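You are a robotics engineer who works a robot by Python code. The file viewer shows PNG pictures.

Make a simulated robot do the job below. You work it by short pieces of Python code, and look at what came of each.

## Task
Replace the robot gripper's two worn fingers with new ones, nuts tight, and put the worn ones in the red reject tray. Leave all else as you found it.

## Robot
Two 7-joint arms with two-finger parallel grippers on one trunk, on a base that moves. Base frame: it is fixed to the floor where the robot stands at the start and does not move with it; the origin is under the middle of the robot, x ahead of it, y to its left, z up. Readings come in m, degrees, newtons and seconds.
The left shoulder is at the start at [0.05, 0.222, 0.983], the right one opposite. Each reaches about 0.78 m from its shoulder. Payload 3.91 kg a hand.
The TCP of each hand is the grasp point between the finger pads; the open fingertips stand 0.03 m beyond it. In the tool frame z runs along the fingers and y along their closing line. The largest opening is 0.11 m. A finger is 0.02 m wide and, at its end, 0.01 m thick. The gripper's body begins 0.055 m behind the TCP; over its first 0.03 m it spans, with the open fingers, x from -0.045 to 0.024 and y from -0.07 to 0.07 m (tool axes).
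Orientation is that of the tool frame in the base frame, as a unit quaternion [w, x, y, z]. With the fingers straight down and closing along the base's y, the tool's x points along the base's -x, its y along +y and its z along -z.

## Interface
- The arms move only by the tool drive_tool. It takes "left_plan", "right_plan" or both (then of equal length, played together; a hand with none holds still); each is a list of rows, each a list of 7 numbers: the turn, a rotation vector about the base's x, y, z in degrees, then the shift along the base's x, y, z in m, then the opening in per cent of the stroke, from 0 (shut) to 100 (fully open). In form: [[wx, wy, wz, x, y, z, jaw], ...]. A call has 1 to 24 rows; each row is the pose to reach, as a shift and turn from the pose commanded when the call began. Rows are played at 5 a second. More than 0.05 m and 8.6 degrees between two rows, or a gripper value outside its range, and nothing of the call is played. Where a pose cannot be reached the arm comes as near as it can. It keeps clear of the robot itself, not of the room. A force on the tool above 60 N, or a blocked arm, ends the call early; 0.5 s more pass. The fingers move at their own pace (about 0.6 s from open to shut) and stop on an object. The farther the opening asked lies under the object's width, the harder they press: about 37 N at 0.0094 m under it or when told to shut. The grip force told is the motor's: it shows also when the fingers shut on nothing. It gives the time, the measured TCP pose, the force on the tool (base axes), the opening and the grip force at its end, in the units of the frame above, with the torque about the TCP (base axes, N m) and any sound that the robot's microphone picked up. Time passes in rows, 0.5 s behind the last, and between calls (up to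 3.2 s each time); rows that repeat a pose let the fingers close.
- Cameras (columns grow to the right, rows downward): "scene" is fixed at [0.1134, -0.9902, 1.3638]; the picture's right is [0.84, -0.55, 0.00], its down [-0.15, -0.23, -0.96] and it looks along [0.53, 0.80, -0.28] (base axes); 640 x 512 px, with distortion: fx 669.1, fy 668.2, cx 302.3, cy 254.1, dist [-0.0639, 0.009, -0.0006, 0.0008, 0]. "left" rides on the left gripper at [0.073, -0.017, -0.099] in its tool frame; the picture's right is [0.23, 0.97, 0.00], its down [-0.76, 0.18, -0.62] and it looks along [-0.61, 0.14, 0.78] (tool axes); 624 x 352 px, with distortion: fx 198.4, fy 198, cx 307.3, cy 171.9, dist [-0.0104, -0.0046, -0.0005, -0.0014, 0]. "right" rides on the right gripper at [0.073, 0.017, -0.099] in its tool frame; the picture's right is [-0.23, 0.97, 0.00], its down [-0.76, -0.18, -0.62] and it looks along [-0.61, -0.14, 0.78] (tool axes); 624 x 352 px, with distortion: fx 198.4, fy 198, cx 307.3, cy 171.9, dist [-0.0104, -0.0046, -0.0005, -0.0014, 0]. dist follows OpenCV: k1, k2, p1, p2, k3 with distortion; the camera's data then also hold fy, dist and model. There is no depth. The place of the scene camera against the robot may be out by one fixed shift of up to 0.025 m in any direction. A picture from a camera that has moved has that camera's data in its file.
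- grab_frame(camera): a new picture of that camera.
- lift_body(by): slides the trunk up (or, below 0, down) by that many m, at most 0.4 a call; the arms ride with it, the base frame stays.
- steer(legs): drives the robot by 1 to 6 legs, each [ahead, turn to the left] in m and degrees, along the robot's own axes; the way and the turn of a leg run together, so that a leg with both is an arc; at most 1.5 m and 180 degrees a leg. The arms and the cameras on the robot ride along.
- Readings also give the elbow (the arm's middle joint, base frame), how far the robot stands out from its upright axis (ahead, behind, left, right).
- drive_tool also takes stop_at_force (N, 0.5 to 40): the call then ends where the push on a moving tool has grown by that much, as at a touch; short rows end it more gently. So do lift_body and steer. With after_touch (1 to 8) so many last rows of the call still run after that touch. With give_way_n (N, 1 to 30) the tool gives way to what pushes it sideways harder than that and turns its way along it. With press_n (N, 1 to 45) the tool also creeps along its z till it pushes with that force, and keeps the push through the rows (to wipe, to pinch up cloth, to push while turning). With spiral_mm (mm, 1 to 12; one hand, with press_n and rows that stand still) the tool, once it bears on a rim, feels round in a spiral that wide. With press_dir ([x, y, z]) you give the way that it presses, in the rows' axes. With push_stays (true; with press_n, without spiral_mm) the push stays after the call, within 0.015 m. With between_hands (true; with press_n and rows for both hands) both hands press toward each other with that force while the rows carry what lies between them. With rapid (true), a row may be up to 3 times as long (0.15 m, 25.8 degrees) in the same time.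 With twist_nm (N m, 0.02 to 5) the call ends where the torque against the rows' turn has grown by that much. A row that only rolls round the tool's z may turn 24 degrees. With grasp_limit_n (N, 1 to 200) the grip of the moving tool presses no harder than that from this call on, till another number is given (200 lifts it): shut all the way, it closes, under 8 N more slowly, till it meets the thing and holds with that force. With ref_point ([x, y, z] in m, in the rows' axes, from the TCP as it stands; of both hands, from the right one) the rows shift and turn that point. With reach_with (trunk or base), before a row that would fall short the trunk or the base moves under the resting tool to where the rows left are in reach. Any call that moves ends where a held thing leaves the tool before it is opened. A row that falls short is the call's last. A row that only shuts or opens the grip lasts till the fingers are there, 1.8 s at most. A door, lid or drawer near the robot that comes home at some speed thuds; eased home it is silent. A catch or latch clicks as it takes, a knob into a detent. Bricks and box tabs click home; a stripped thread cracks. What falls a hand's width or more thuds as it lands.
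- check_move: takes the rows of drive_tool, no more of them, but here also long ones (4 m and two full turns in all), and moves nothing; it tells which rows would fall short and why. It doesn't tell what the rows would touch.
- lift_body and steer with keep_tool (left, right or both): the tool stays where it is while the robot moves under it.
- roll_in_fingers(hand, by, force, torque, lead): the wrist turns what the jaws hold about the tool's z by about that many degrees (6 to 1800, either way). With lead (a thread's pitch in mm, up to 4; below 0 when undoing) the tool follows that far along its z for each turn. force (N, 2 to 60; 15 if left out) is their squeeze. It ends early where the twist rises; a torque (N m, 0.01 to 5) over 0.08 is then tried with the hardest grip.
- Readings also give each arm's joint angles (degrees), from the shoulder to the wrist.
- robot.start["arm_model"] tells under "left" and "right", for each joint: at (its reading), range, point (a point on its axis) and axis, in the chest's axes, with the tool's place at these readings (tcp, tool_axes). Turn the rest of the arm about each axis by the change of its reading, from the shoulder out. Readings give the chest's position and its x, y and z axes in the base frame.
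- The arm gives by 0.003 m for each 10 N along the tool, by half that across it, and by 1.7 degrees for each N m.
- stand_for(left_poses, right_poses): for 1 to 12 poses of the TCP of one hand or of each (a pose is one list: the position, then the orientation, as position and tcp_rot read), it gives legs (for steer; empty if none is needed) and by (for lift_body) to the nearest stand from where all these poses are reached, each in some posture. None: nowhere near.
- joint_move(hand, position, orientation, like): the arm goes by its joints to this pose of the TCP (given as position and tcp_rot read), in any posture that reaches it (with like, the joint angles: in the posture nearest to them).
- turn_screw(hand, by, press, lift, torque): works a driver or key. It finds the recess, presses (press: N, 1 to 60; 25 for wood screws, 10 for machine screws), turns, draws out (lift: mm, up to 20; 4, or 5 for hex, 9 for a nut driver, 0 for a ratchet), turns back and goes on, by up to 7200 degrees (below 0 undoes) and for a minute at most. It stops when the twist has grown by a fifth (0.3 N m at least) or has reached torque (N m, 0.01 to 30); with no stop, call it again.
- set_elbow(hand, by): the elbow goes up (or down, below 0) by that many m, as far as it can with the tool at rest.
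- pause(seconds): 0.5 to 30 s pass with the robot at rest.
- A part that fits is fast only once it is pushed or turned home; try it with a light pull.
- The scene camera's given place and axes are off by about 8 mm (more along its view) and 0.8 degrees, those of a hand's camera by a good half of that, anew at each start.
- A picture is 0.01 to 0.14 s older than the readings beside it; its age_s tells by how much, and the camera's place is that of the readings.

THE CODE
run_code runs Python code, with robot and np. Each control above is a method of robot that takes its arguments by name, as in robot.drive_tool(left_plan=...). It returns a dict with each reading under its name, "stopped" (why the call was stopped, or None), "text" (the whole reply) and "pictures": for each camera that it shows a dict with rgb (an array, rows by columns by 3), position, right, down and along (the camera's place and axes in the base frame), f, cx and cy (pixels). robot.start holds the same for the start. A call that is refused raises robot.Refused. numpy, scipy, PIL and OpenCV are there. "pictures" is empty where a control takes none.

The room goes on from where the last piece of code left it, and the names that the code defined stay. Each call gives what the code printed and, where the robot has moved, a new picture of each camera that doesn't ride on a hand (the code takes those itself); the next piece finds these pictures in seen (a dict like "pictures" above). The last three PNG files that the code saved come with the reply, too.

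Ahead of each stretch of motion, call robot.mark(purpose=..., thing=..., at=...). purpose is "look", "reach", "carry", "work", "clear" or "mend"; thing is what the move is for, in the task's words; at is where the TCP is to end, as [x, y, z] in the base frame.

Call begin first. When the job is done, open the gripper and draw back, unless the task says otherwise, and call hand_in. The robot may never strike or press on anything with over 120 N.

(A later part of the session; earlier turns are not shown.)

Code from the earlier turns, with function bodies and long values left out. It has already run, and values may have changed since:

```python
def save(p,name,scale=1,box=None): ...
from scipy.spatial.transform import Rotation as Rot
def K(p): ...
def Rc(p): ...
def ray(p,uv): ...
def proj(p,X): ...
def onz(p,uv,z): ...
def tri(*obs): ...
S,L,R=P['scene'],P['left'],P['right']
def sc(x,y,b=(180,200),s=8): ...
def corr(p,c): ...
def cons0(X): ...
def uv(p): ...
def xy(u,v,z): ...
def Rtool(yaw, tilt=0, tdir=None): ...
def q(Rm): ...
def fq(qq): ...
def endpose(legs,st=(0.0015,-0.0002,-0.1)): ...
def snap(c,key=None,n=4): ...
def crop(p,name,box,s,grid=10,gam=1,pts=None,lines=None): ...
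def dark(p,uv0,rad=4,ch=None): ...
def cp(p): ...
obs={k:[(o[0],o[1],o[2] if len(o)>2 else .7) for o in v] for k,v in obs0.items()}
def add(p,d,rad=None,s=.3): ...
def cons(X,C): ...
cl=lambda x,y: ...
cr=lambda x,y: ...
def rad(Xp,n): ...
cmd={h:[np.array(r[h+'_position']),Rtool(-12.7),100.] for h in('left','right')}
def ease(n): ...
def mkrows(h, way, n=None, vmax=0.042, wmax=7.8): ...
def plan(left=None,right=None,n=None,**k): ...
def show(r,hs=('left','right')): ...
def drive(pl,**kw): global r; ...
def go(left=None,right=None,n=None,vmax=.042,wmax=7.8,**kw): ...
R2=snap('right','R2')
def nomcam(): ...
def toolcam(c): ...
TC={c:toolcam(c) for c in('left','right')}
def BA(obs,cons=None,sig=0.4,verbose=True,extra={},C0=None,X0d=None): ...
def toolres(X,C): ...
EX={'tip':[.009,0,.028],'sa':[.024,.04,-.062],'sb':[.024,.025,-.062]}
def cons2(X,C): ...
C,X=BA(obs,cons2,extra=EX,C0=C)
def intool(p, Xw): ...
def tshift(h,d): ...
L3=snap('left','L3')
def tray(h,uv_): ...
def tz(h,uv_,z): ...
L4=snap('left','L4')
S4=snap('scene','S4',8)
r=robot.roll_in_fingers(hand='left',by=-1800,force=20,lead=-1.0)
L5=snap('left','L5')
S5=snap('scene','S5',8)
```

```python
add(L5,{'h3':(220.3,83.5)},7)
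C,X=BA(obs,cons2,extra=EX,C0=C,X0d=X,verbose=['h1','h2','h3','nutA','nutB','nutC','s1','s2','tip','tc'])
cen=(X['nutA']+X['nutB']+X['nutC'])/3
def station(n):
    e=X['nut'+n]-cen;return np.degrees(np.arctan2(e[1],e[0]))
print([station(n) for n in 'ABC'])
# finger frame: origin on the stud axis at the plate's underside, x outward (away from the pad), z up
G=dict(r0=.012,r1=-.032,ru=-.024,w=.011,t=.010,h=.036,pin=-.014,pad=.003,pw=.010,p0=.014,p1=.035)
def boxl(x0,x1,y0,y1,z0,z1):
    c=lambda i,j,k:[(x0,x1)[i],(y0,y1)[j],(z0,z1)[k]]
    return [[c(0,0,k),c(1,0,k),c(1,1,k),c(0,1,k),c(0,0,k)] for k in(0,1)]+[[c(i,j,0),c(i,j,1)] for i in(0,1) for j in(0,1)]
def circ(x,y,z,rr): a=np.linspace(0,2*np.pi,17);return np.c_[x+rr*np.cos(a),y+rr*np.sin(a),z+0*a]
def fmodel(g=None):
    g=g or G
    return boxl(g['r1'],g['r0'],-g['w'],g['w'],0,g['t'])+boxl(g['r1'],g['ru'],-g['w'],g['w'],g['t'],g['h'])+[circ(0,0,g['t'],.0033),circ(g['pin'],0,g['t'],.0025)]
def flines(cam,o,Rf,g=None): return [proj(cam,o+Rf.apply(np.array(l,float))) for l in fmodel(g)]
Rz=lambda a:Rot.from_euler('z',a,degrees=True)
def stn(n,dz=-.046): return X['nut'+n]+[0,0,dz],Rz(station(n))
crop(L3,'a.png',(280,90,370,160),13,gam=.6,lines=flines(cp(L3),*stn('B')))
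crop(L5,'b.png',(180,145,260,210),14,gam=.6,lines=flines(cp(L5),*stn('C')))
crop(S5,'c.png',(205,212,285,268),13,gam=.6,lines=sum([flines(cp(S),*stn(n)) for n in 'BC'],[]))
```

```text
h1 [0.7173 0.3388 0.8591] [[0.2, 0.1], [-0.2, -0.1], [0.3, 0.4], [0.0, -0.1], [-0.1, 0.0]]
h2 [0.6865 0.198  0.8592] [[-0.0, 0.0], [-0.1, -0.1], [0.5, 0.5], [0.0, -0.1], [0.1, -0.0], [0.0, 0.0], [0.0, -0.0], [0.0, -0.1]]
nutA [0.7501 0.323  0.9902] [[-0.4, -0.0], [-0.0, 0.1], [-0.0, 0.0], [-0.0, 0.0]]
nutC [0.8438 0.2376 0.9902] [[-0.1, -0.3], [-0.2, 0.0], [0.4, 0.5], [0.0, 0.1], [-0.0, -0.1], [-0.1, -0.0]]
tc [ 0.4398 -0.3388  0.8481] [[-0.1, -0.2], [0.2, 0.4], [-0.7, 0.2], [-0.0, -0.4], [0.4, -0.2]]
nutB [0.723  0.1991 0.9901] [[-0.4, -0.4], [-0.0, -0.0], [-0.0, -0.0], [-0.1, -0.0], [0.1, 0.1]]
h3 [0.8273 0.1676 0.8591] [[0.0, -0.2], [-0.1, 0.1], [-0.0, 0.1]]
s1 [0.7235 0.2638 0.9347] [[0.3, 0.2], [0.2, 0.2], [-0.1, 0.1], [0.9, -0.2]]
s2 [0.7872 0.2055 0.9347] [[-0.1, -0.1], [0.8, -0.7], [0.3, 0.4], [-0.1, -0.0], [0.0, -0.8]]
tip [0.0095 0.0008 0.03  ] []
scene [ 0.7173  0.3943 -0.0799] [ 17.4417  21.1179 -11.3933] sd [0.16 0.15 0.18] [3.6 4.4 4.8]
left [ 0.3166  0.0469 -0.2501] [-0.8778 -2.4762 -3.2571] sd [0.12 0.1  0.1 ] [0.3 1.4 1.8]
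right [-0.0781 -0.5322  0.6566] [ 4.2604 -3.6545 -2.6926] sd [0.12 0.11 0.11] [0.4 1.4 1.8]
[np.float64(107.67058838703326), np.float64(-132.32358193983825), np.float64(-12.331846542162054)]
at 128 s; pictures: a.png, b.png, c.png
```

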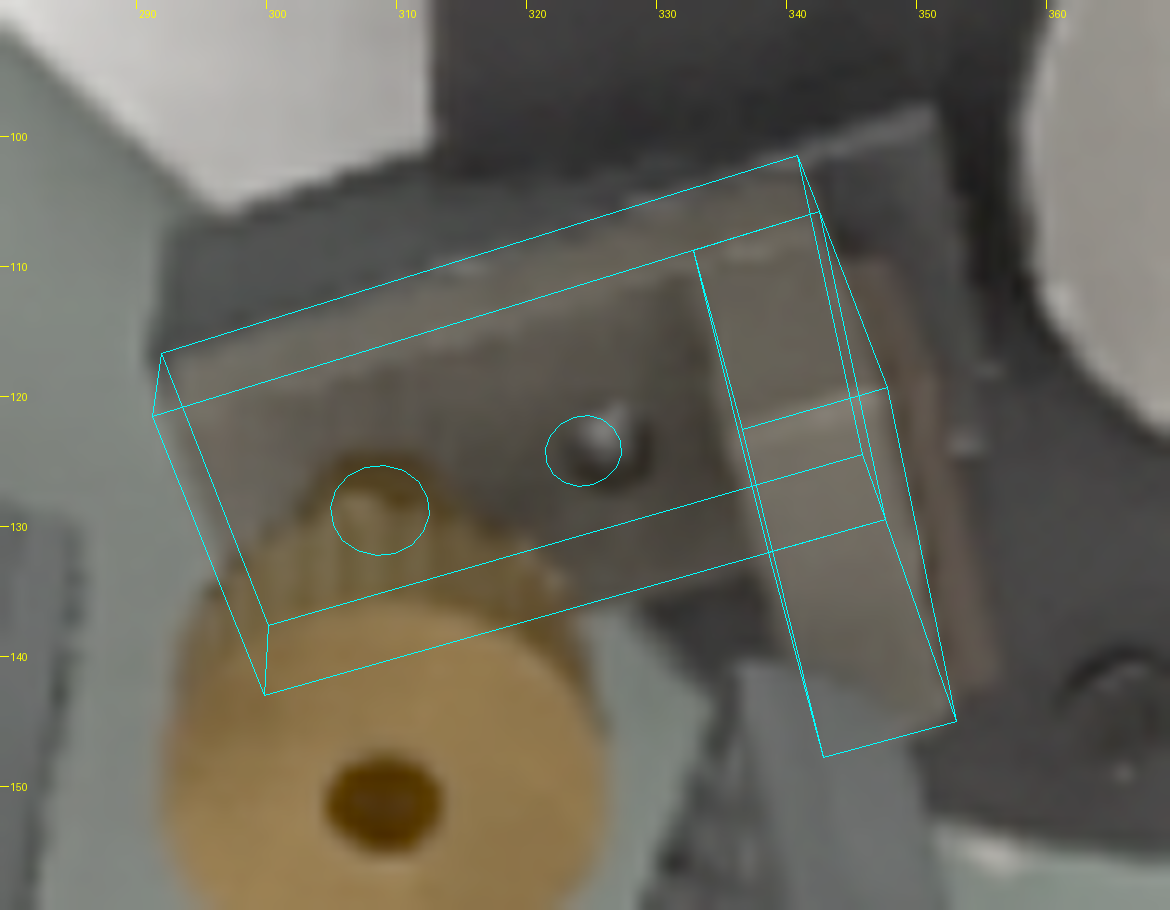

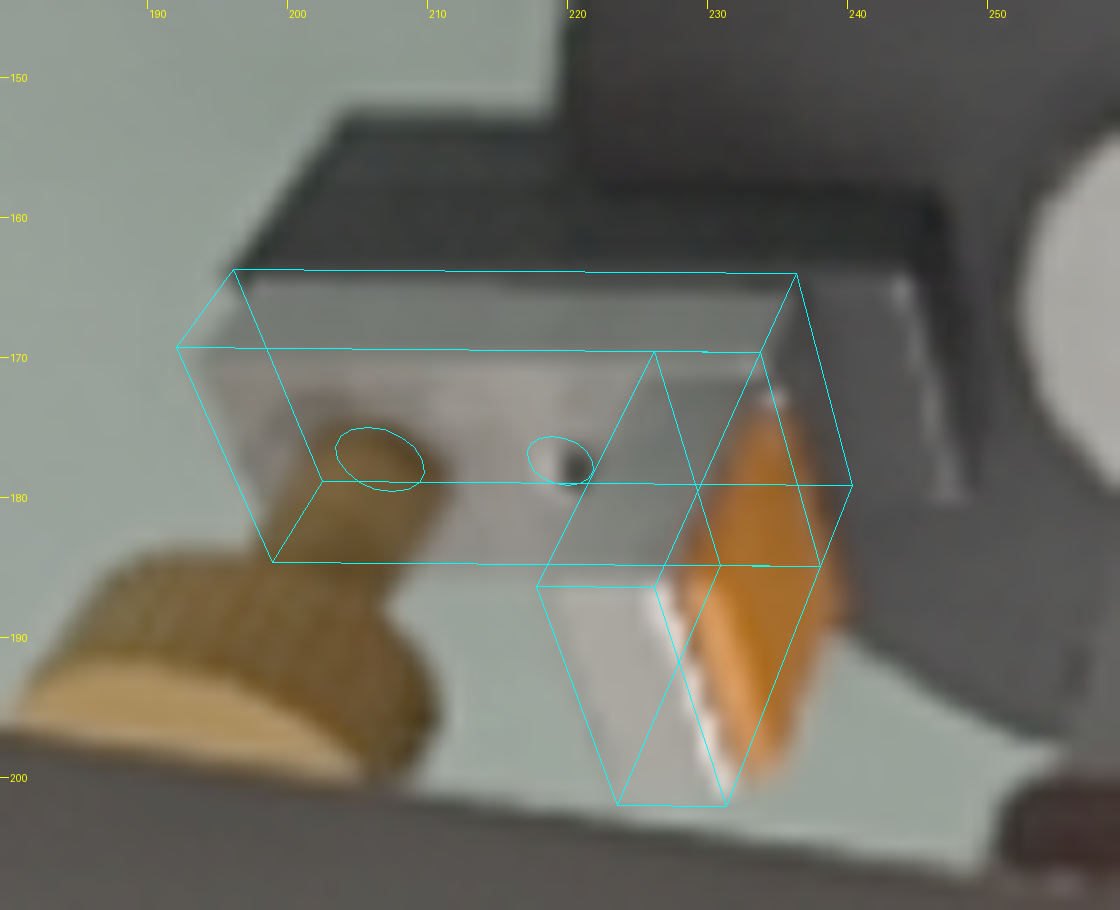

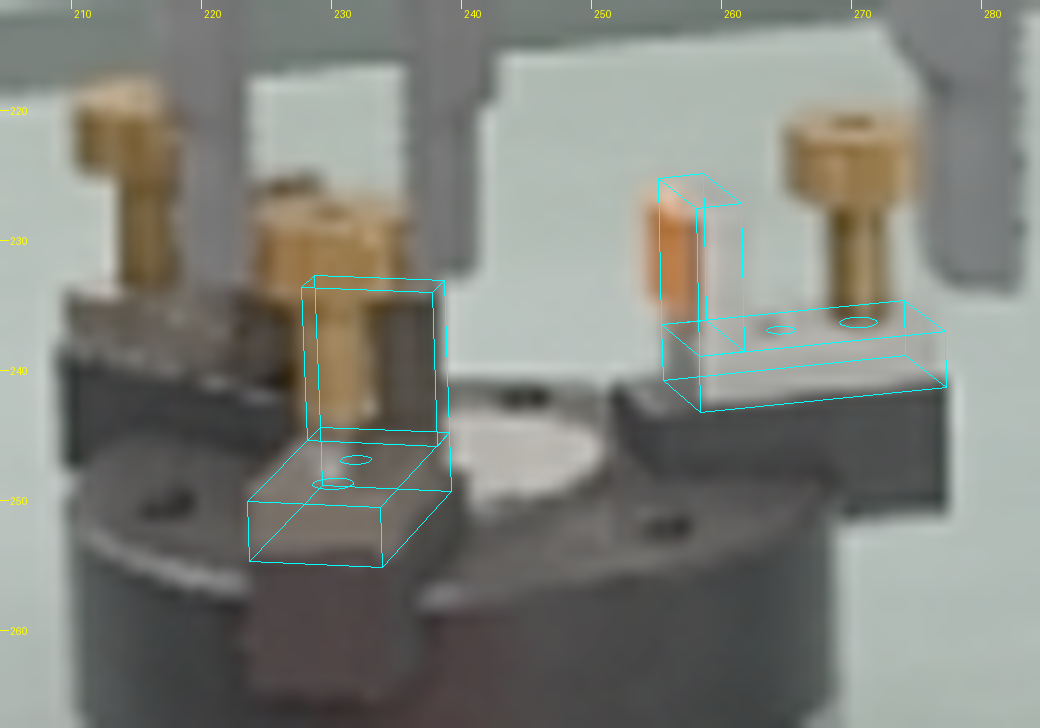

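```python
G.update(r0=.011,h=.035,w=.0105,pin=-.015)
def stn(n,dz=-.045): return X['nut'+n]+[0,0,dz],Rz(station(n))
oB,RB=stn('B');gB=oB+RB.apply([-.022,0,.033]);print(gB)
p0=cmd['left'][0];waitL=xy(.15,.89,1.085)
pl=plan(left=[(p0+[0,0,.065],None,0),(waitL,None,0)],right=[(cmd['right'][0]+[0,.02,0],Rtool(-115),None),(np.r_[gB[:2]+[0,-.03],1.07],Rtool(-130),35),(np.r_[gB[:2],1.035],Rtool(station('B')),33)],n=12)
a=np.array(pl['left_plan']);b=np.array(pl['right_plan'])
print(np.c_[a[:,3:6]+cmd['left'][0],b[:,3:6]+cmd['right'][0]])
print(robot.check_move(**pl)['text'])
```

```text
[0.7378 0.2154 0.9781]
[[ 0.7239  0.2001  1.0377  0.7023 -0.0828  1.09  ]
 [ 0.7247  0.2042  1.0681  0.7054 -0.0532  1.0882]
 [ 0.7303  0.2313  1.0807  0.7092 -0.0236  1.0861]
 [ 0.7366  0.2618  1.0846  0.7132  0.0059  1.0838]
 [ 0.743   0.2925  1.0858  0.7172  0.0354  1.0816]
 [ 0.7493  0.3232  1.086   0.7213  0.0649  1.0793]
 [ 0.7556  0.3539  1.0859  0.7253  0.0944  1.0769]
 [ 0.762   0.3847  1.0857  0.7293  0.1239  1.0741]
 [ 0.7683  0.4154  1.0855  0.7331  0.1532  1.0702]
 [ 0.7747  0.4461  1.0853  0.7366  0.1822  1.0639]
 [ 0.781   0.4769  1.0851  0.7378  0.2057  1.0463]
 [ 0.7842  0.4922  1.085   0.7378  0.2154  1.035 ]]
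every row is in reach
at 128 s; pictures: scene
```

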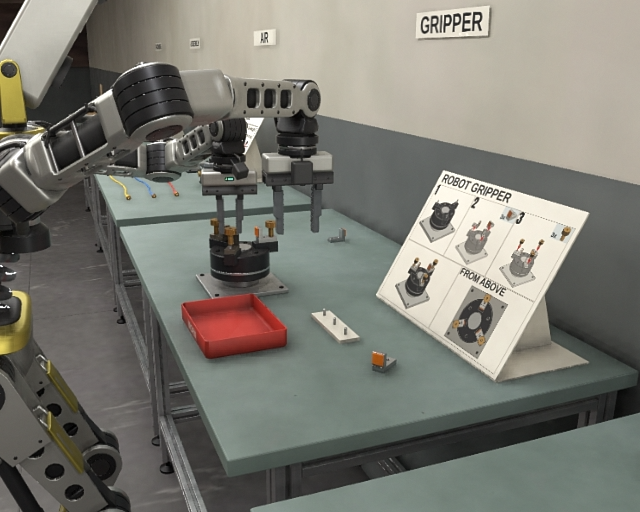

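```python
robot.mark(purpose='reach',thing="first worn finger",at=list(gB))
drive(pl)
L6=snap('left','L6');R3=snap('right','R3')
save(L6,'l.png',2);save(R3,'r.png',2)
crop(R3,'a.png',(260,80,370,180),10,gam=.6,lines=flines(cp(R3),*stn('B')))
```

```text
t 131.7 stopped: None
left [0.7845, 0.4914, 1.0834] err mm [ 0.3 -0.8 -1.6] deg [0. 0. 0.] F [0.3, 0.0, -0.8] T [0.06, 0.04, -0.02] open 0.0239 grip 35.8 J [100.2, 61.9, -81.5, 99.7, 98.0, -106.7, 117.6]
right [0.7399, 0.2186, 1.0348] err mm [ 2.1  3.2 -0.2] deg [0.02 0.51 0.12] F [-0.3, -1.5, 0.1] T [0.02, -0.02, 0.02] open 0.036 grip 0.2 J [119.5, 0.2, -117.6, 77.9, -53.4, 73.5, 4.2]
>> left joints allow a turn about the tool's z of: [290.0, -50.0]
>> right joints allow a turn about the tool's z of: [190.0, -180.0]
at 132 s; pictures: scene, l.png, r.png, a.png
```

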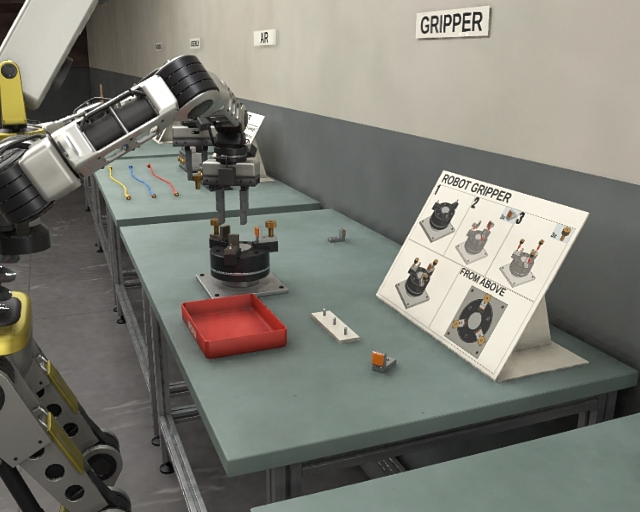

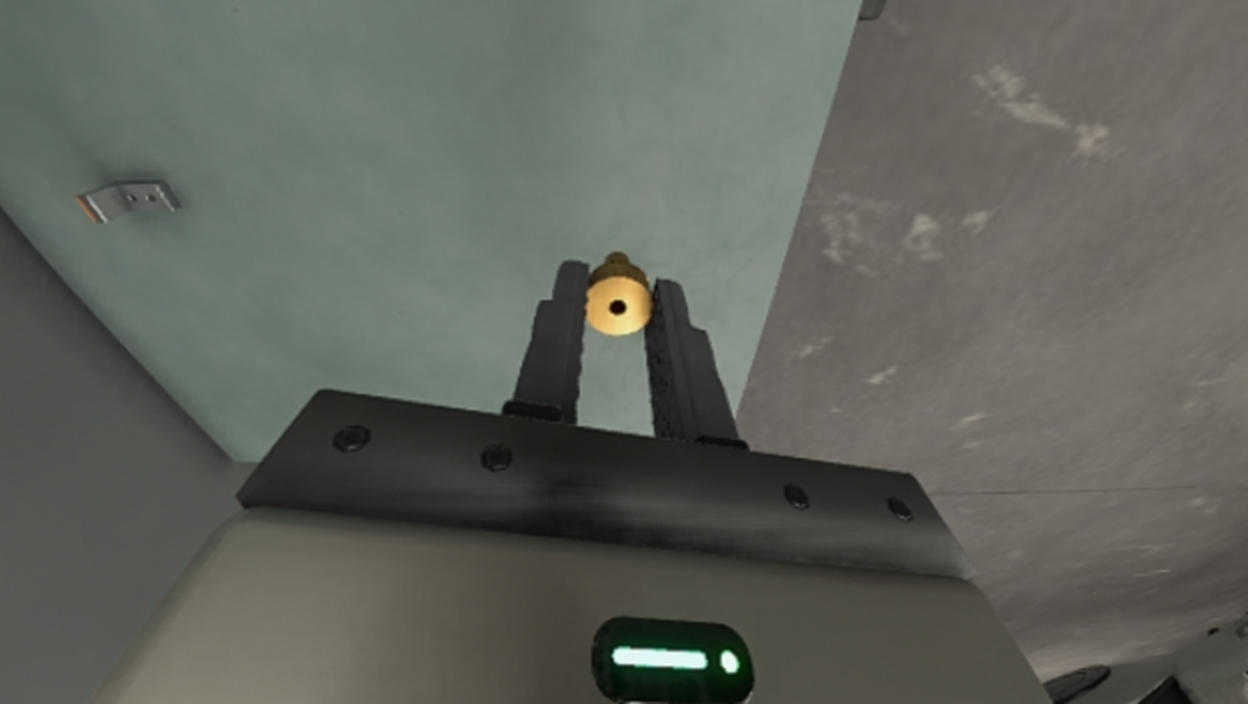

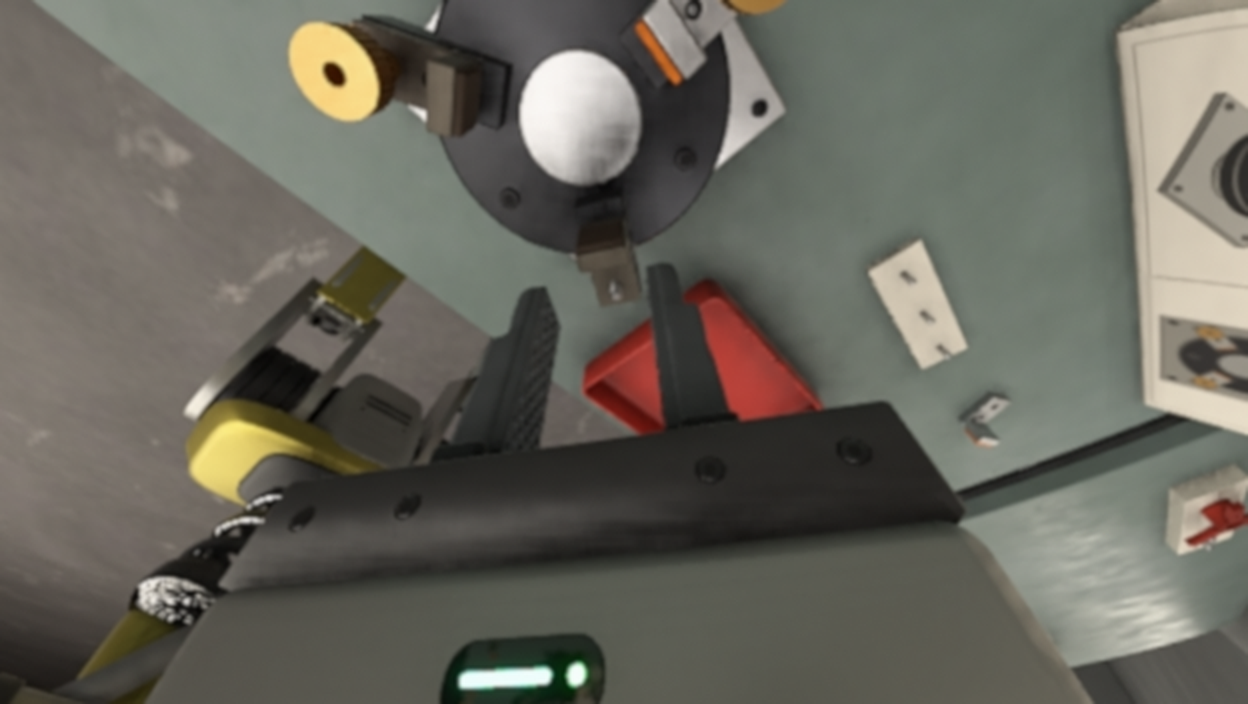

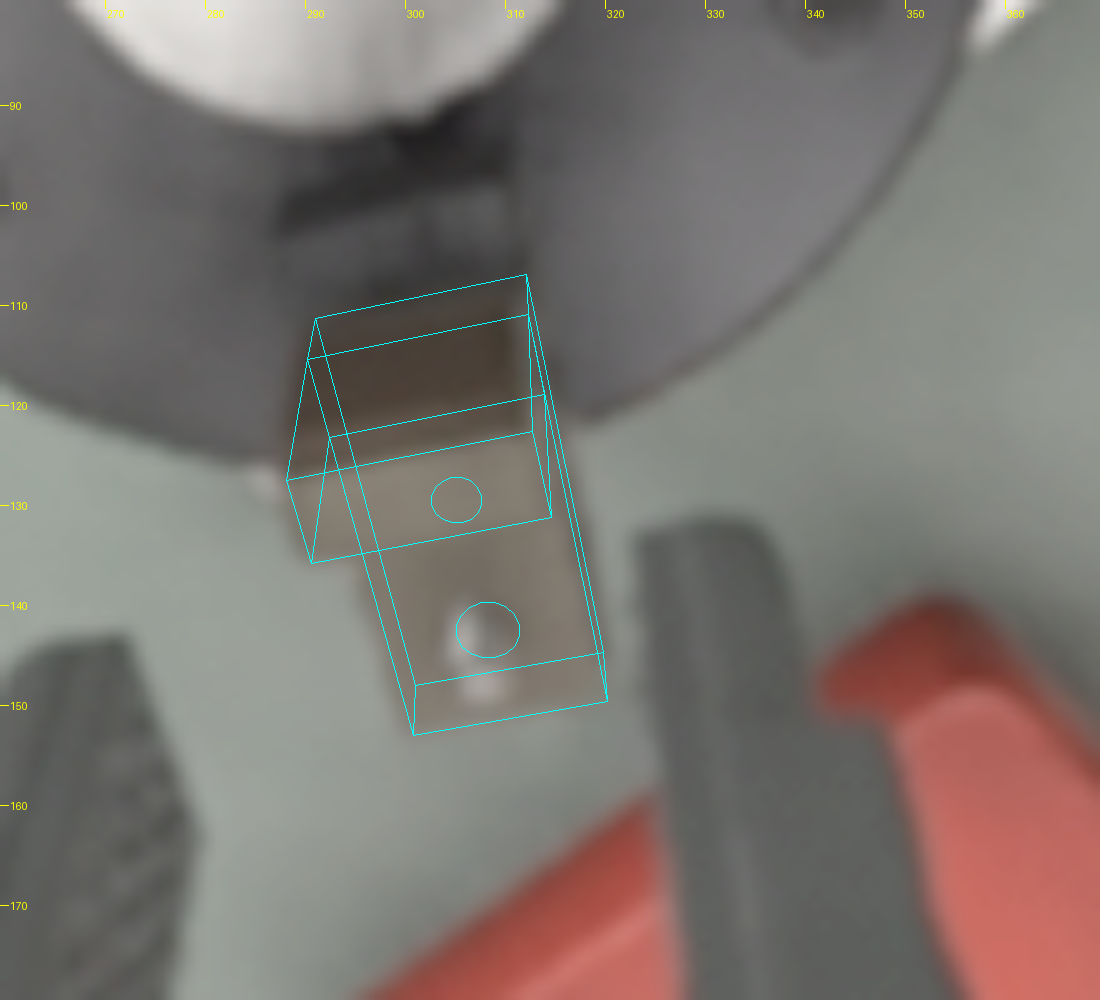

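```python
def auto(p,names,rad=6,s=.3):
    for n in names:
        u0=proj(cp(p),X[n])[0];u=dark(p,u0,rad);u=dark(p,u,rad);print(n,np.round(u0,1),np.array(u));obs[n].append((p,u,s))
auto(R3,['nutA'],8);auto(R3,['h3'],7)
add(R3,{'s1':(254.6,98.8),'s2':(342,78.7)},None,.8)
add(R3,{'rk2':(433.3,135.2),'rk1':(461,184.3),'rk3':(483.3,174)},None,.7)
C,X=BA(obs,cons2,extra=EX,C0=C,X0d=X,verbose=['h3','nutA','nutB','s1','s2','tip','rk1','rk2','rk3'])
cen=(X['nutA']+X['nutB']+X['nutC'])/3
def toolpose(p):
    pc=cp(p);tcm=corr(TC[p['cam']],C[p['cam']]);Rm=Rc(pc).T@Rc(tcm);Rm=Rot.from_matrix(Rm)
    return pc['position']-Rm.apply(tcm['position']),Rm
oB,RB=stn('B');gB=oB+RB.apply([-.022,0,.033])
tp,tR=toolpose(R3);print(tp,(tR*Rtool(station('B')).inv()).as_rotvec(degrees=True),intool(R3,gB),gB-tp)
crop(R3,'a.png',(260,80,370,180),10,gam=.6,lines=flines(cp(R3),*stn('B')))
crop(L6,'b.png',(25,75,105,125),14,gam=.8)
```

```text
nutA [167.1  36. ] [166.74  36.74]
h3 [380.3  53.9] [379.44  53.52]
nutA [0.7499 0.323  0.9902] [[-0.4, -0.0], [-0.0, 0.0], [-0.0, -0.0], [-0.1, 0.0], [-0.0, -0.0]]
rk1 [ 0.7709 -0.1258  0.8555] [[-0.1, 0.1], [-0.1, 0.3], [-0.4, 0.0], [-0.3, 0.0], [0.2, -0.4], [-0.4, 0.1]]
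rk2 [0.8006 0.0116 0.8552] [[-0.4, -0.1], [0.3, 0.1], [-0.2, 0.6], [-0.3, -0.8], [0.4, 0.2], [0.1, 0.1], [0.1, 0.4]]
nutB [0.7229 0.1993 0.9902] [[-0.4, -0.3], [-0.0, -0.0], [-0.0, -0.0], [-0.1, -0.0], [0.1, 0.1]]
h3 [0.8272 0.1679 0.859 ] [[0.0, -0.2], [-0.0, 0.0], [-0.0, 0.1], [0.1, 0.1]]
s1 [0.7233 0.264  0.9348] [[0.3, 0.2], [0.2, 0.1], [-0.2, 0.0], [1.0, -0.2], [0.3, -0.3]]
s2 [0.7871 0.2058 0.9347] [[0.0, 0.0], [0.9, -0.7], [0.4, 0.3], [0.0, -0.0], [0.0, -0.7], [0.2, 0.4]]
rk3 [ 0.81   -0.1341  0.8555] [[-0.4, 0.3], [0.9, -0.1], [0.3, 0.4], [0.2, -0.4]]
tip [0.0095 0.0009 0.03  ] []
scene [ 0.7203  0.4145 -0.0779] [ 17.8293  20.9808 -11.6803] sd [0.16 0.14 0.18] [3.5 4.4 4.6]
left [ 0.3221  0.0179 -0.2313] [-0.9472 -2.5258 -3.4213] sd [0.11 0.1  0.1 ] [0.3 1.4 1.8]
right [-0.0532 -0.5207  0.6354] [ 4.3205 -3.74   -2.8969] sd [0.11 0.1  0.1 ] [0.3 1.4 1.8]
[0.7391 0.2179 1.0351] [-0.046   0.3961  0.2214] [[-0.0023  0.0008  0.0569]] [-0.0013 -0.0023 -0.0569]
at 132 s; pictures: a.png, b.png
```

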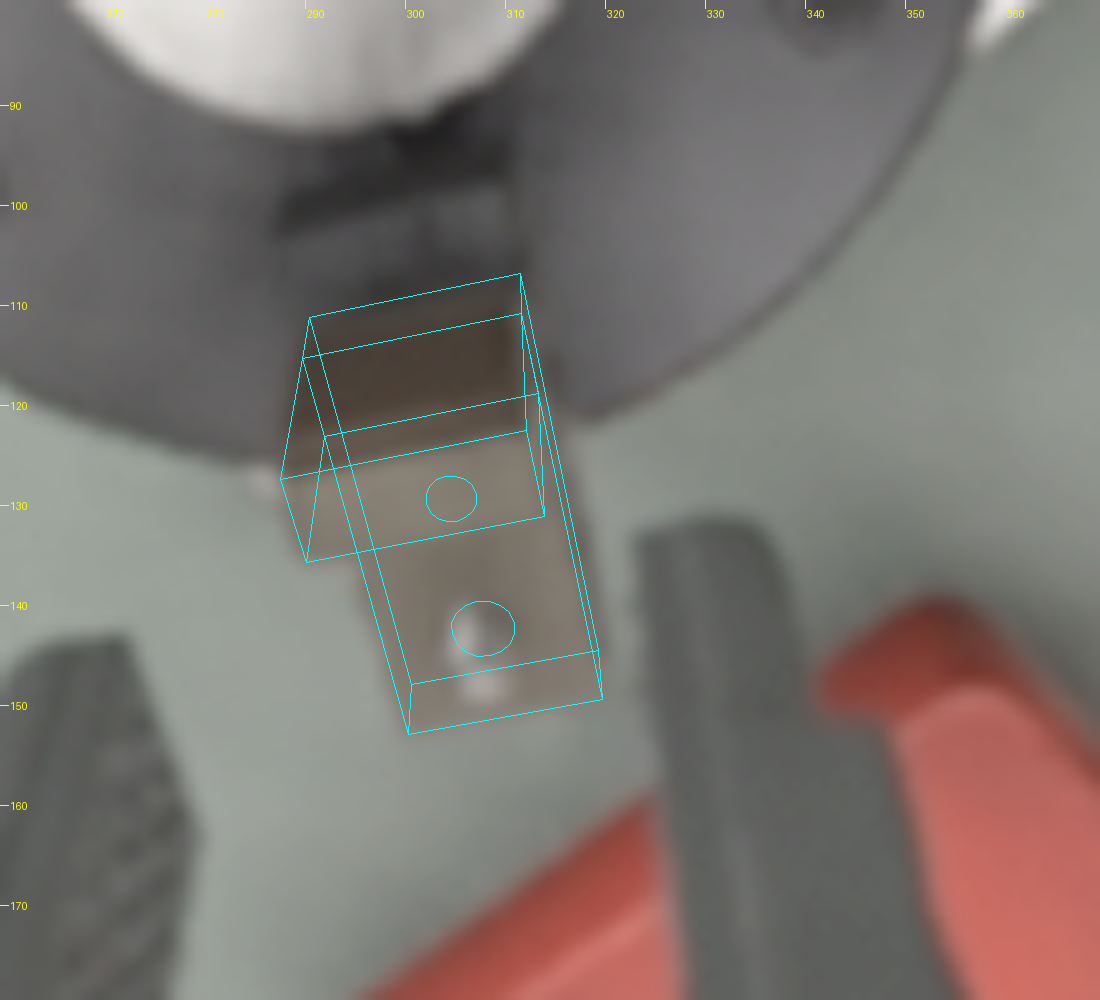

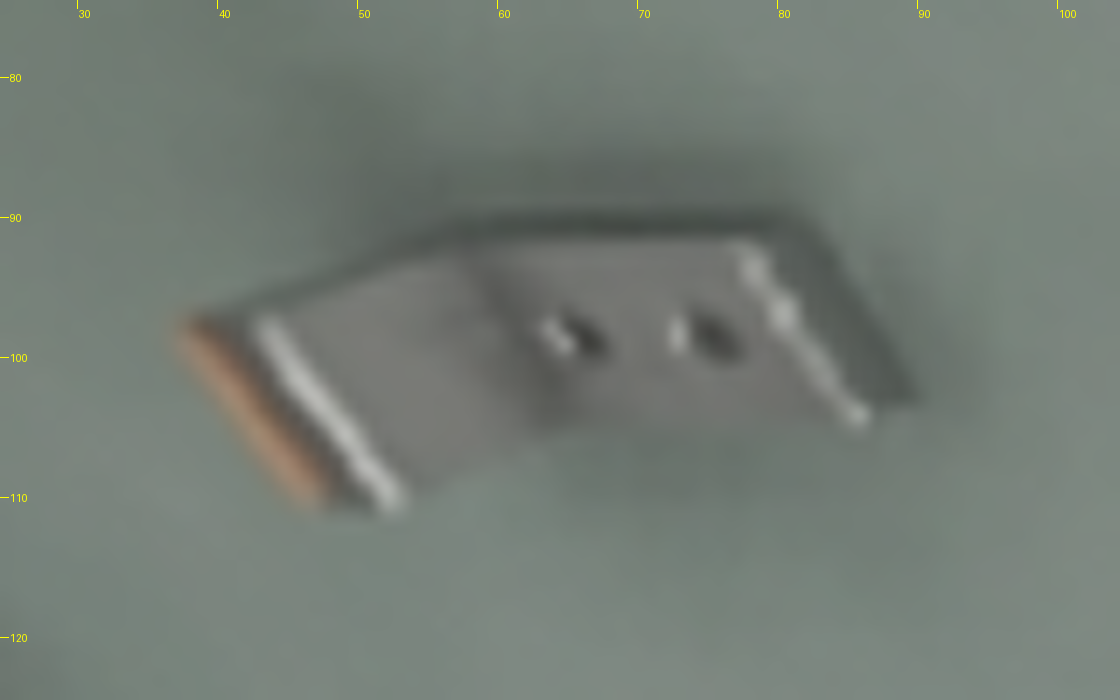

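```python
tg=cmd['right'][0]+(gB-tp)
pl=plan(right=[(tg+[0,0,.03],None,33),(tg,None,33)],n=4)
last=pl['right_plan'][-1]
pl['right_plan']+=[last,last[:6]+[0],last[:6]+[0]]
drive(pl)
R4=snap('right','R4');S6=snap('scene','S6',6)
crop(R4,'a.png',(255,100,365,200),10,gam=.6,lines=flines(cp(R4),*stn('B')))
crop(S6,'c.png',(195,200,285,280),12,gam=.7)
save(R4,'r.png',2)
```

```text
t 133.6 stopped: None
right [0.7366, 0.2152, 0.9781] err mm [0.1 2.1 0. ] deg [-0.08  0.47  0.23] F [-1.4, 0.5, -0.4] T [0.01, 0.04, 0.01] open 0.0213 grip 37.2 J [114.5, -0.5, -122.0, 80.5, -57.2, 66.2, 6.0]
>> left_mean force: [0.09, 0.02, -0.59]
>> right_mean force: [-0.72, 0.33, -0.24]
>> right joints allow a turn about the tool's z of: [180.0, -180.0]
at 134 s; pictures: scene, a.png, c.png, r.png
```

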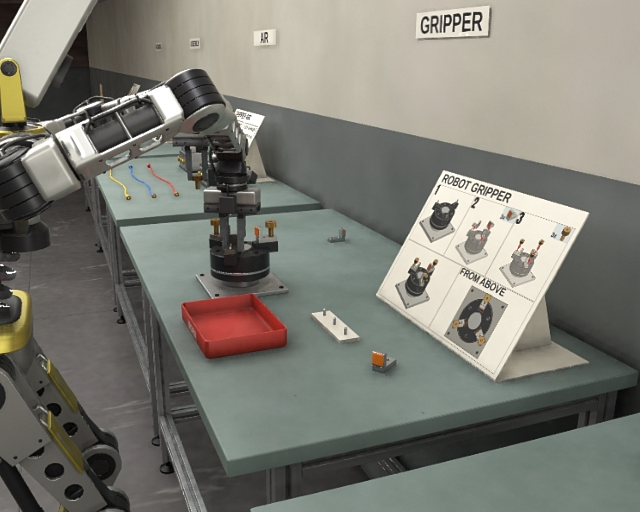

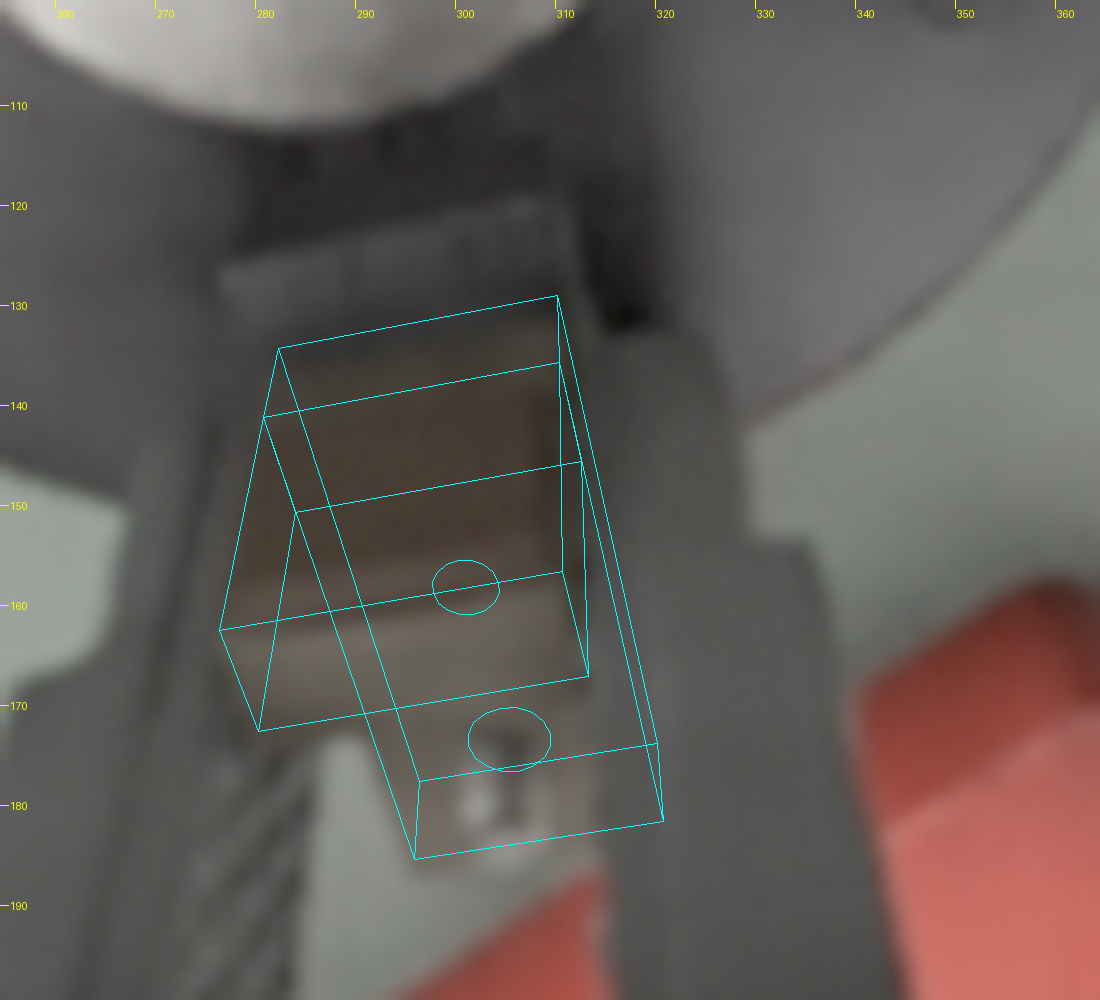

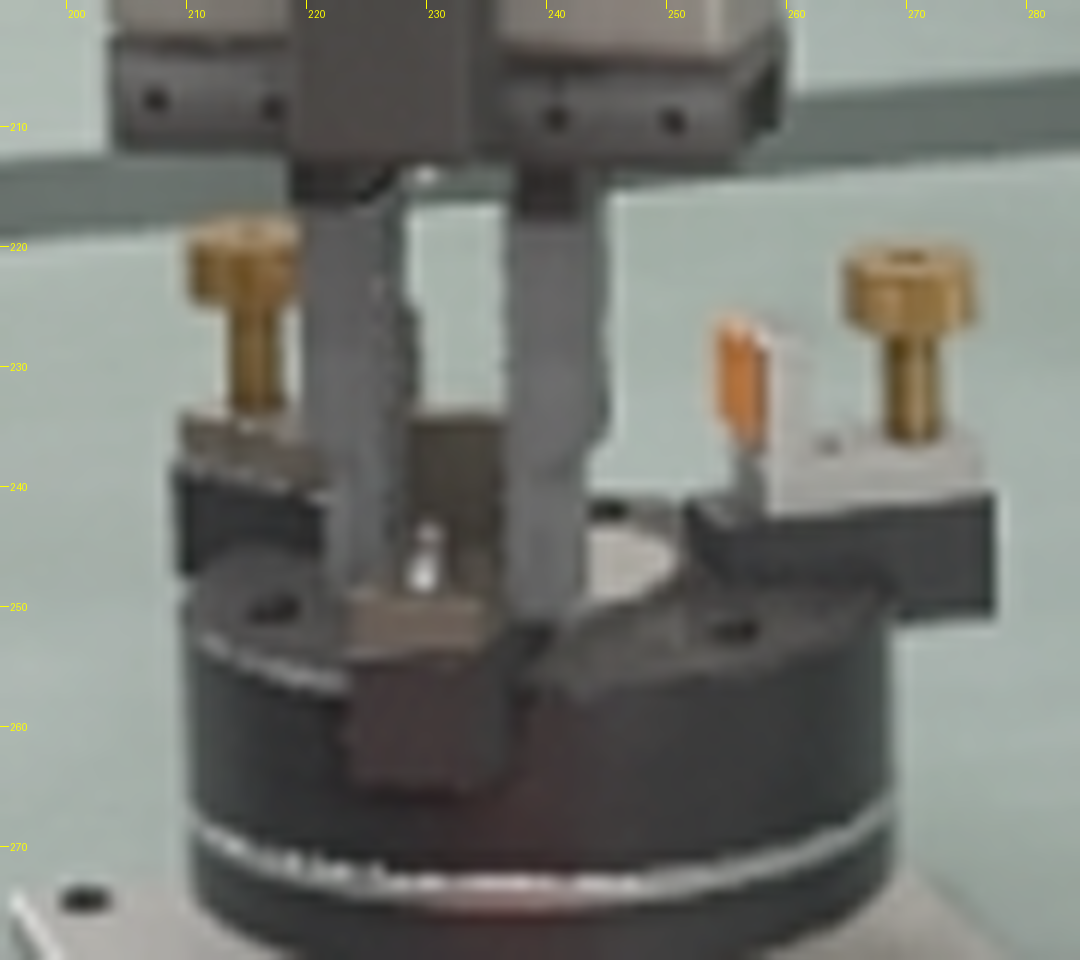

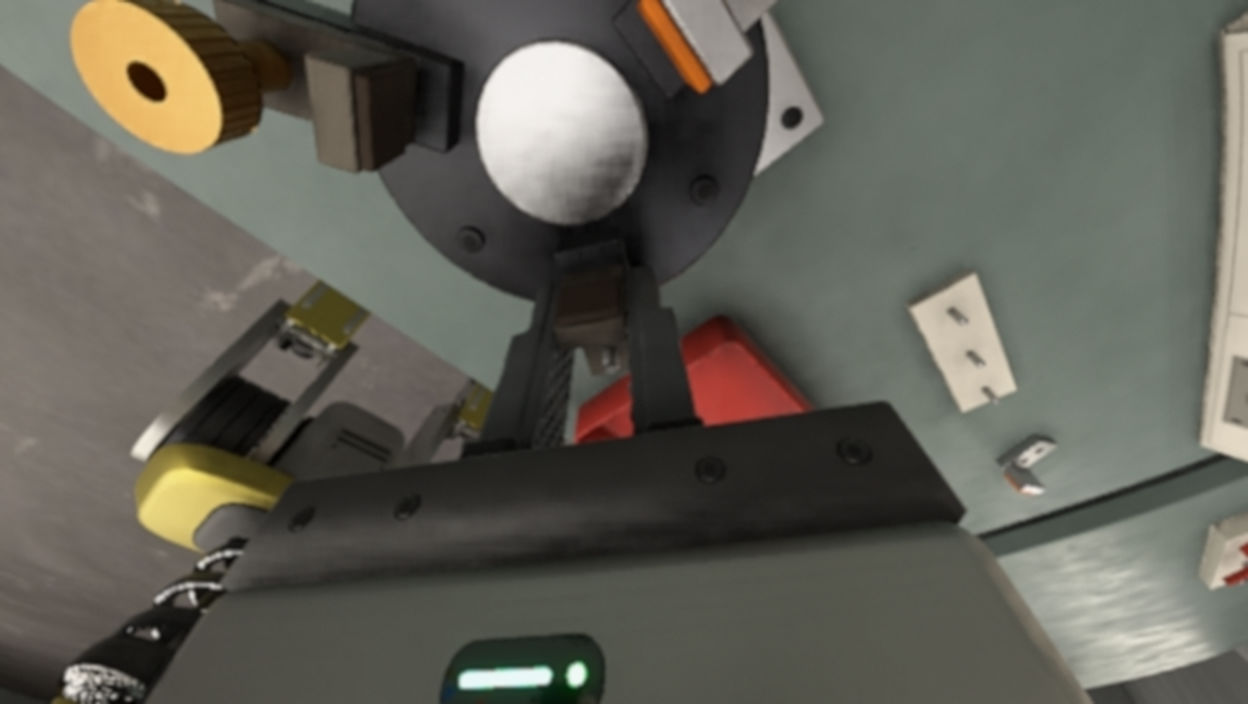

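```python
refB=dict(p=cmd['right'][0].copy(),R=cmd['right'][1],pic=R4,read=np.array(r['right_position']))
auto(R4,['nutA'],13);auto(R4,['h3'],8)
add(R4,{'s1':(235.3,119.5),'s2':(351.7,94)},None,.8)
add(R4,{'rk2':(453.5,153),'rk1':(481,205.8),'rk3':(507.7,193.5)},None,.8)
C,X=BA(obs,cons2,extra=EX,C0=C,X0d=X,verbose=['h3','nutA','nutB','s1','s2','tip','rk1','rk2','rk3','tc'])
cen=(X['nutA']+X['nutB']+X['nutC'])/3
G.update(w=.011)
ZT=X['tc'][2]
a=onz(cp(R2),(386.7,124.3),ZT+.01);b=onz(cp(R2),(379.7,131),ZT+.01);print(a,b,np.linalg.norm(a-b),np.degrees(np.arctan2(*(a-b)[1::-1])))
f1o=np.r_[a[:2],ZT];f1a=np.degrees(np.arctan2(*(a-b)[1::-1]))
a=onz(cp(L6),(74.8,98.4),ZT+.01);b=onz(cp(L6),(65.5,98.4),ZT+.01);print(a,b,np.linalg.norm(a-b),np.degrees(np.arctan2(*(a-b)[1::-1])))
f2o=np.r_[a[:2],ZT];f2a=np.degrees(np.arctan2(*(a-b)[1::-1]))
crop(R2,'a.png',(360,105,410,155),16,gam=.8,lines=flines(cp(R2),f1o,Rz(f1a)))
crop(R4,'b.png',(490,210,540,255),16,gam=.8,lines=flines(cp(R4),f1o,Rz(f1a)))
crop(L6,'c.png',(25,75,105,125),14,gam=.8,lines=flines(cp(L6),f2o,Rz(f2a)))
```

```text
nutA [71.7 36.3] [72.93 40.46]
h3 [395.8  56.9] [395.65  58.29]
nutA [0.7496 0.3229 0.9905] [[-0.4, 0.0], [-0.0, 0.0], [-0.1, -0.0], [-0.1, 0.0], [-0.1, -0.0], [-0.0, -0.0]]
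rk1 [ 0.7709 -0.1258  0.8557] [[-0.0, 0.1], [-0.2, 0.4], [-0.4, 0.0], [-0.3, 0.1], [0.2, -0.3], [-0.3, 0.1], [-0.4, -0.3]]
rk2 [0.8004 0.0118 0.8554] [[-0.5, -0.1], [0.4, 0.0], [-0.1, 0.6], [-0.2, -0.8], [0.4, 0.1], [0.1, -0.0], [-0.0, 0.3], [0.5, 0.5]]
tc [ 0.4397 -0.3388  0.8483] [[-0.2, -0.2], [0.2, 0.5], [-0.7, 0.2], [-0.1, -0.5], [0.4, -0.2]]
nutB [0.7227 0.1993 0.9905] [[-0.4, -0.3], [0.0, -0.0], [-0.0, -0.0], [-0.1, 0.0], [0.1, 0.1]]
h3 [0.8269 0.1678 0.8594] [[-0.0, -0.2], [-0.1, 0.0], [-0.0, 0.1], [0.1, 0.1], [-0.0, -0.1]]
s1 [0.7229 0.264  0.9352] [[0.1, 0.1], [0.2, 0.1], [-0.3, -0.0], [1.2, -0.2], [0.2, -0.1], [0.3, -0.6]]
s2 [0.787  0.2058 0.9351] [[0.0, 0.1], [0.9, -0.6], [0.5, 0.4], [0.2, 0.0], [-0.0, -0.6], [0.2, 0.3], [-0.2, 0.3]]
rk3 [ 0.8102 -0.134   0.8557] [[-0.4, 0.2], [1.0, -0.1], [0.3, 0.4], [0.2, -0.6], [-0.1, 0.5]]
tip [0.0095 0.001  0.0301] []
scene [ 0.7208  0.4219 -0.0772] [ 17.8964  20.698  -12.1335] sd [0.16 0.14 0.17] [3.5 4.4 4.5]
left [ 0.3301  0.0073 -0.2305] [-0.9805 -2.5566 -3.6592] sd [0.11 0.09 0.1 ] [0.3 1.4 1.8]
right [-0.0384 -0.5076  0.6213] [ 4.3579 -3.8093 -3.1636] sd [0.1 0.1 0.1] [0.3 1.4 1.8]
[ 0.7875 -0.236   0.8583] [ 0.7723 -0.2422  0.8583] 0.01642673980926254 21.936334848011622
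[1.1624 0.4429 0.8583] [1.178  0.4394 0.8583] 0.016027867543206675 167.18844027879686
at 134 s; pictures: a.png, b.png, c.png
```

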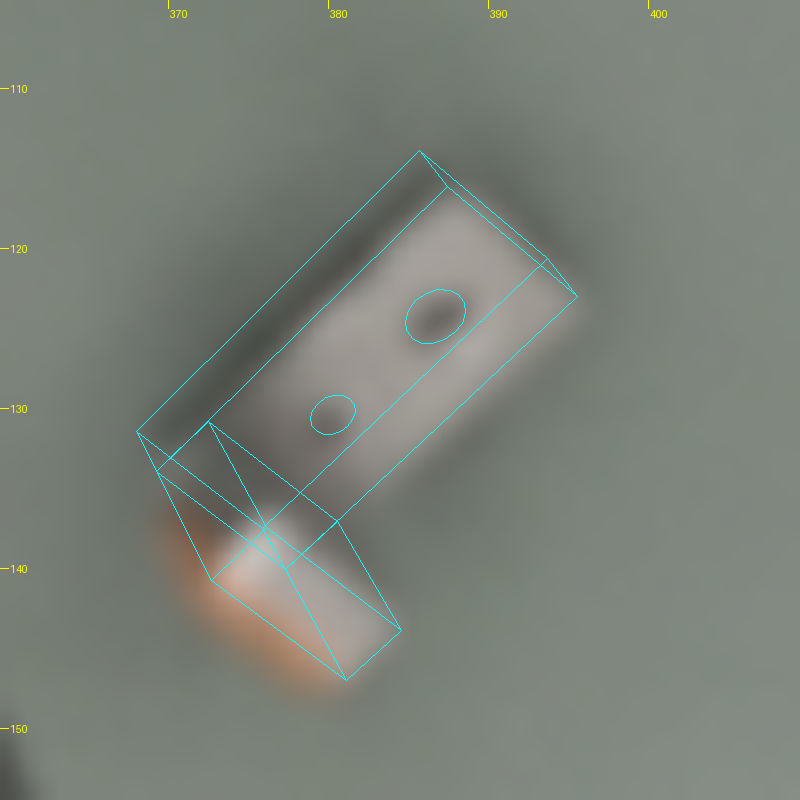

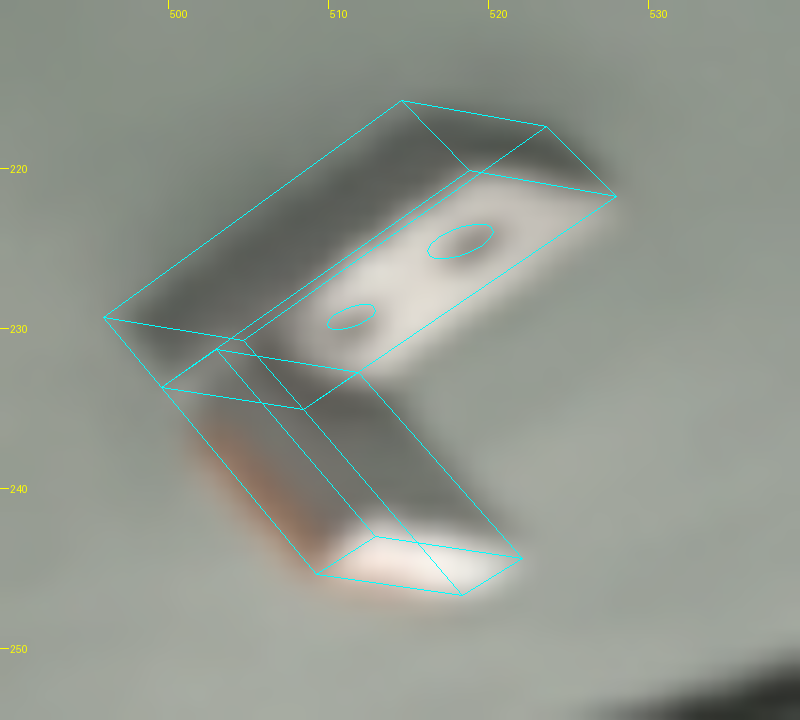

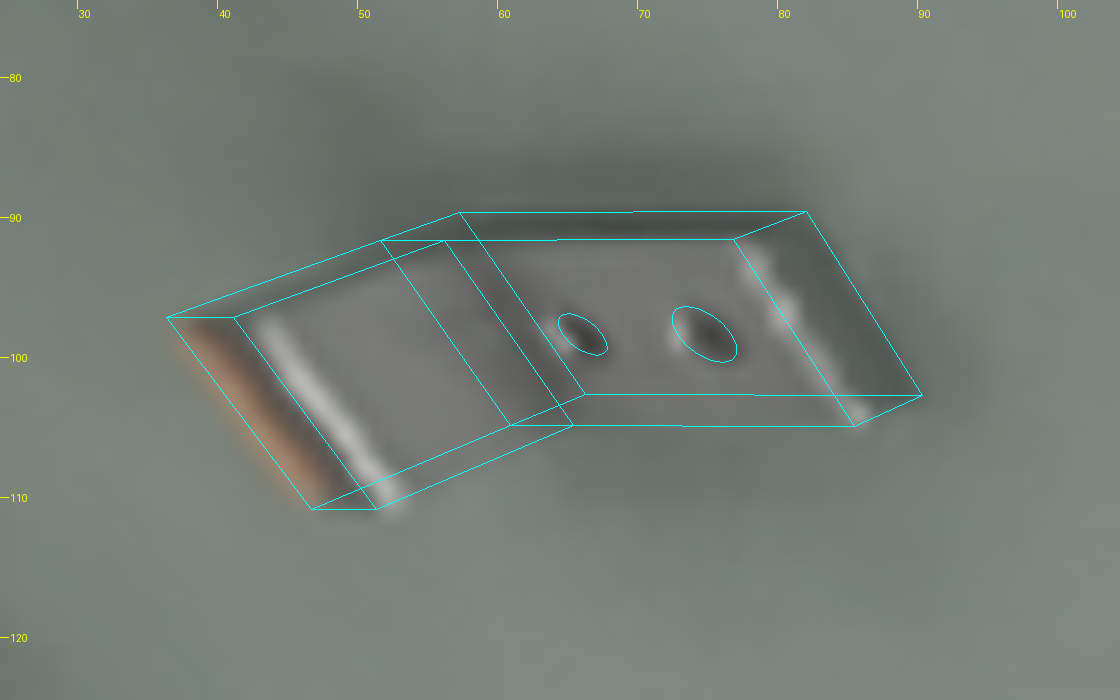

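```python
p0=cmd['right'][0];tB=xy(.115,.355,.891)
robot.mark(purpose='carry',thing="first worn finger",at=list(tB-[0,0,.006]))
pl=plan(right=[(p0+[0,0,.05],None,0),(np.r_[tB[:2],1.0],[0,0,-85],0),(tB,[0,0,-100],0)],n=17)
rows=np.array(pl['right_plan'])
pl['right_plan']=[[0,0,0,0,0,.008,0],[0,0,0,0,0,.024,0]]+[x for x in rows.tolist()[2:]]
print(np.round(np.array(pl['right_plan'])[:,2:6],4))
print(robot.check_move(**pl)['text'])
```

```text
[[   0.        0.        0.        0.008 ]
 [   0.        0.        0.        0.024 ]
 [ -11.3269   -0.014    -0.0313    0.0429]
 [ -18.1137   -0.0224   -0.05      0.0427]
 [ -24.9004   -0.0307   -0.0688    0.0414]
 [ -31.6872   -0.0391   -0.0875    0.0395]
 [ -38.4739   -0.0475   -0.1063    0.0373]
 [ -45.2607   -0.0559   -0.125     0.035 ]
 [ -52.0474   -0.0643   -0.1438    0.0328]
 [ -58.8342   -0.0725   -0.1622    0.0299]
 [ -65.6209   -0.0806   -0.1803    0.026 ]
 [ -72.4076   -0.0885   -0.1979    0.0207]
 [ -79.1944   -0.0957   -0.2141    0.0122]
 [ -85.9811   -0.1021   -0.2283   -0.0015]
 [ -92.4565   -0.105    -0.2348   -0.0323]
 [ -97.4855   -0.105    -0.2348   -0.0688]
 [-100.       -0.105    -0.2348   -0.0871]]
every row is in reach
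at 134 s; pictures: scene
```

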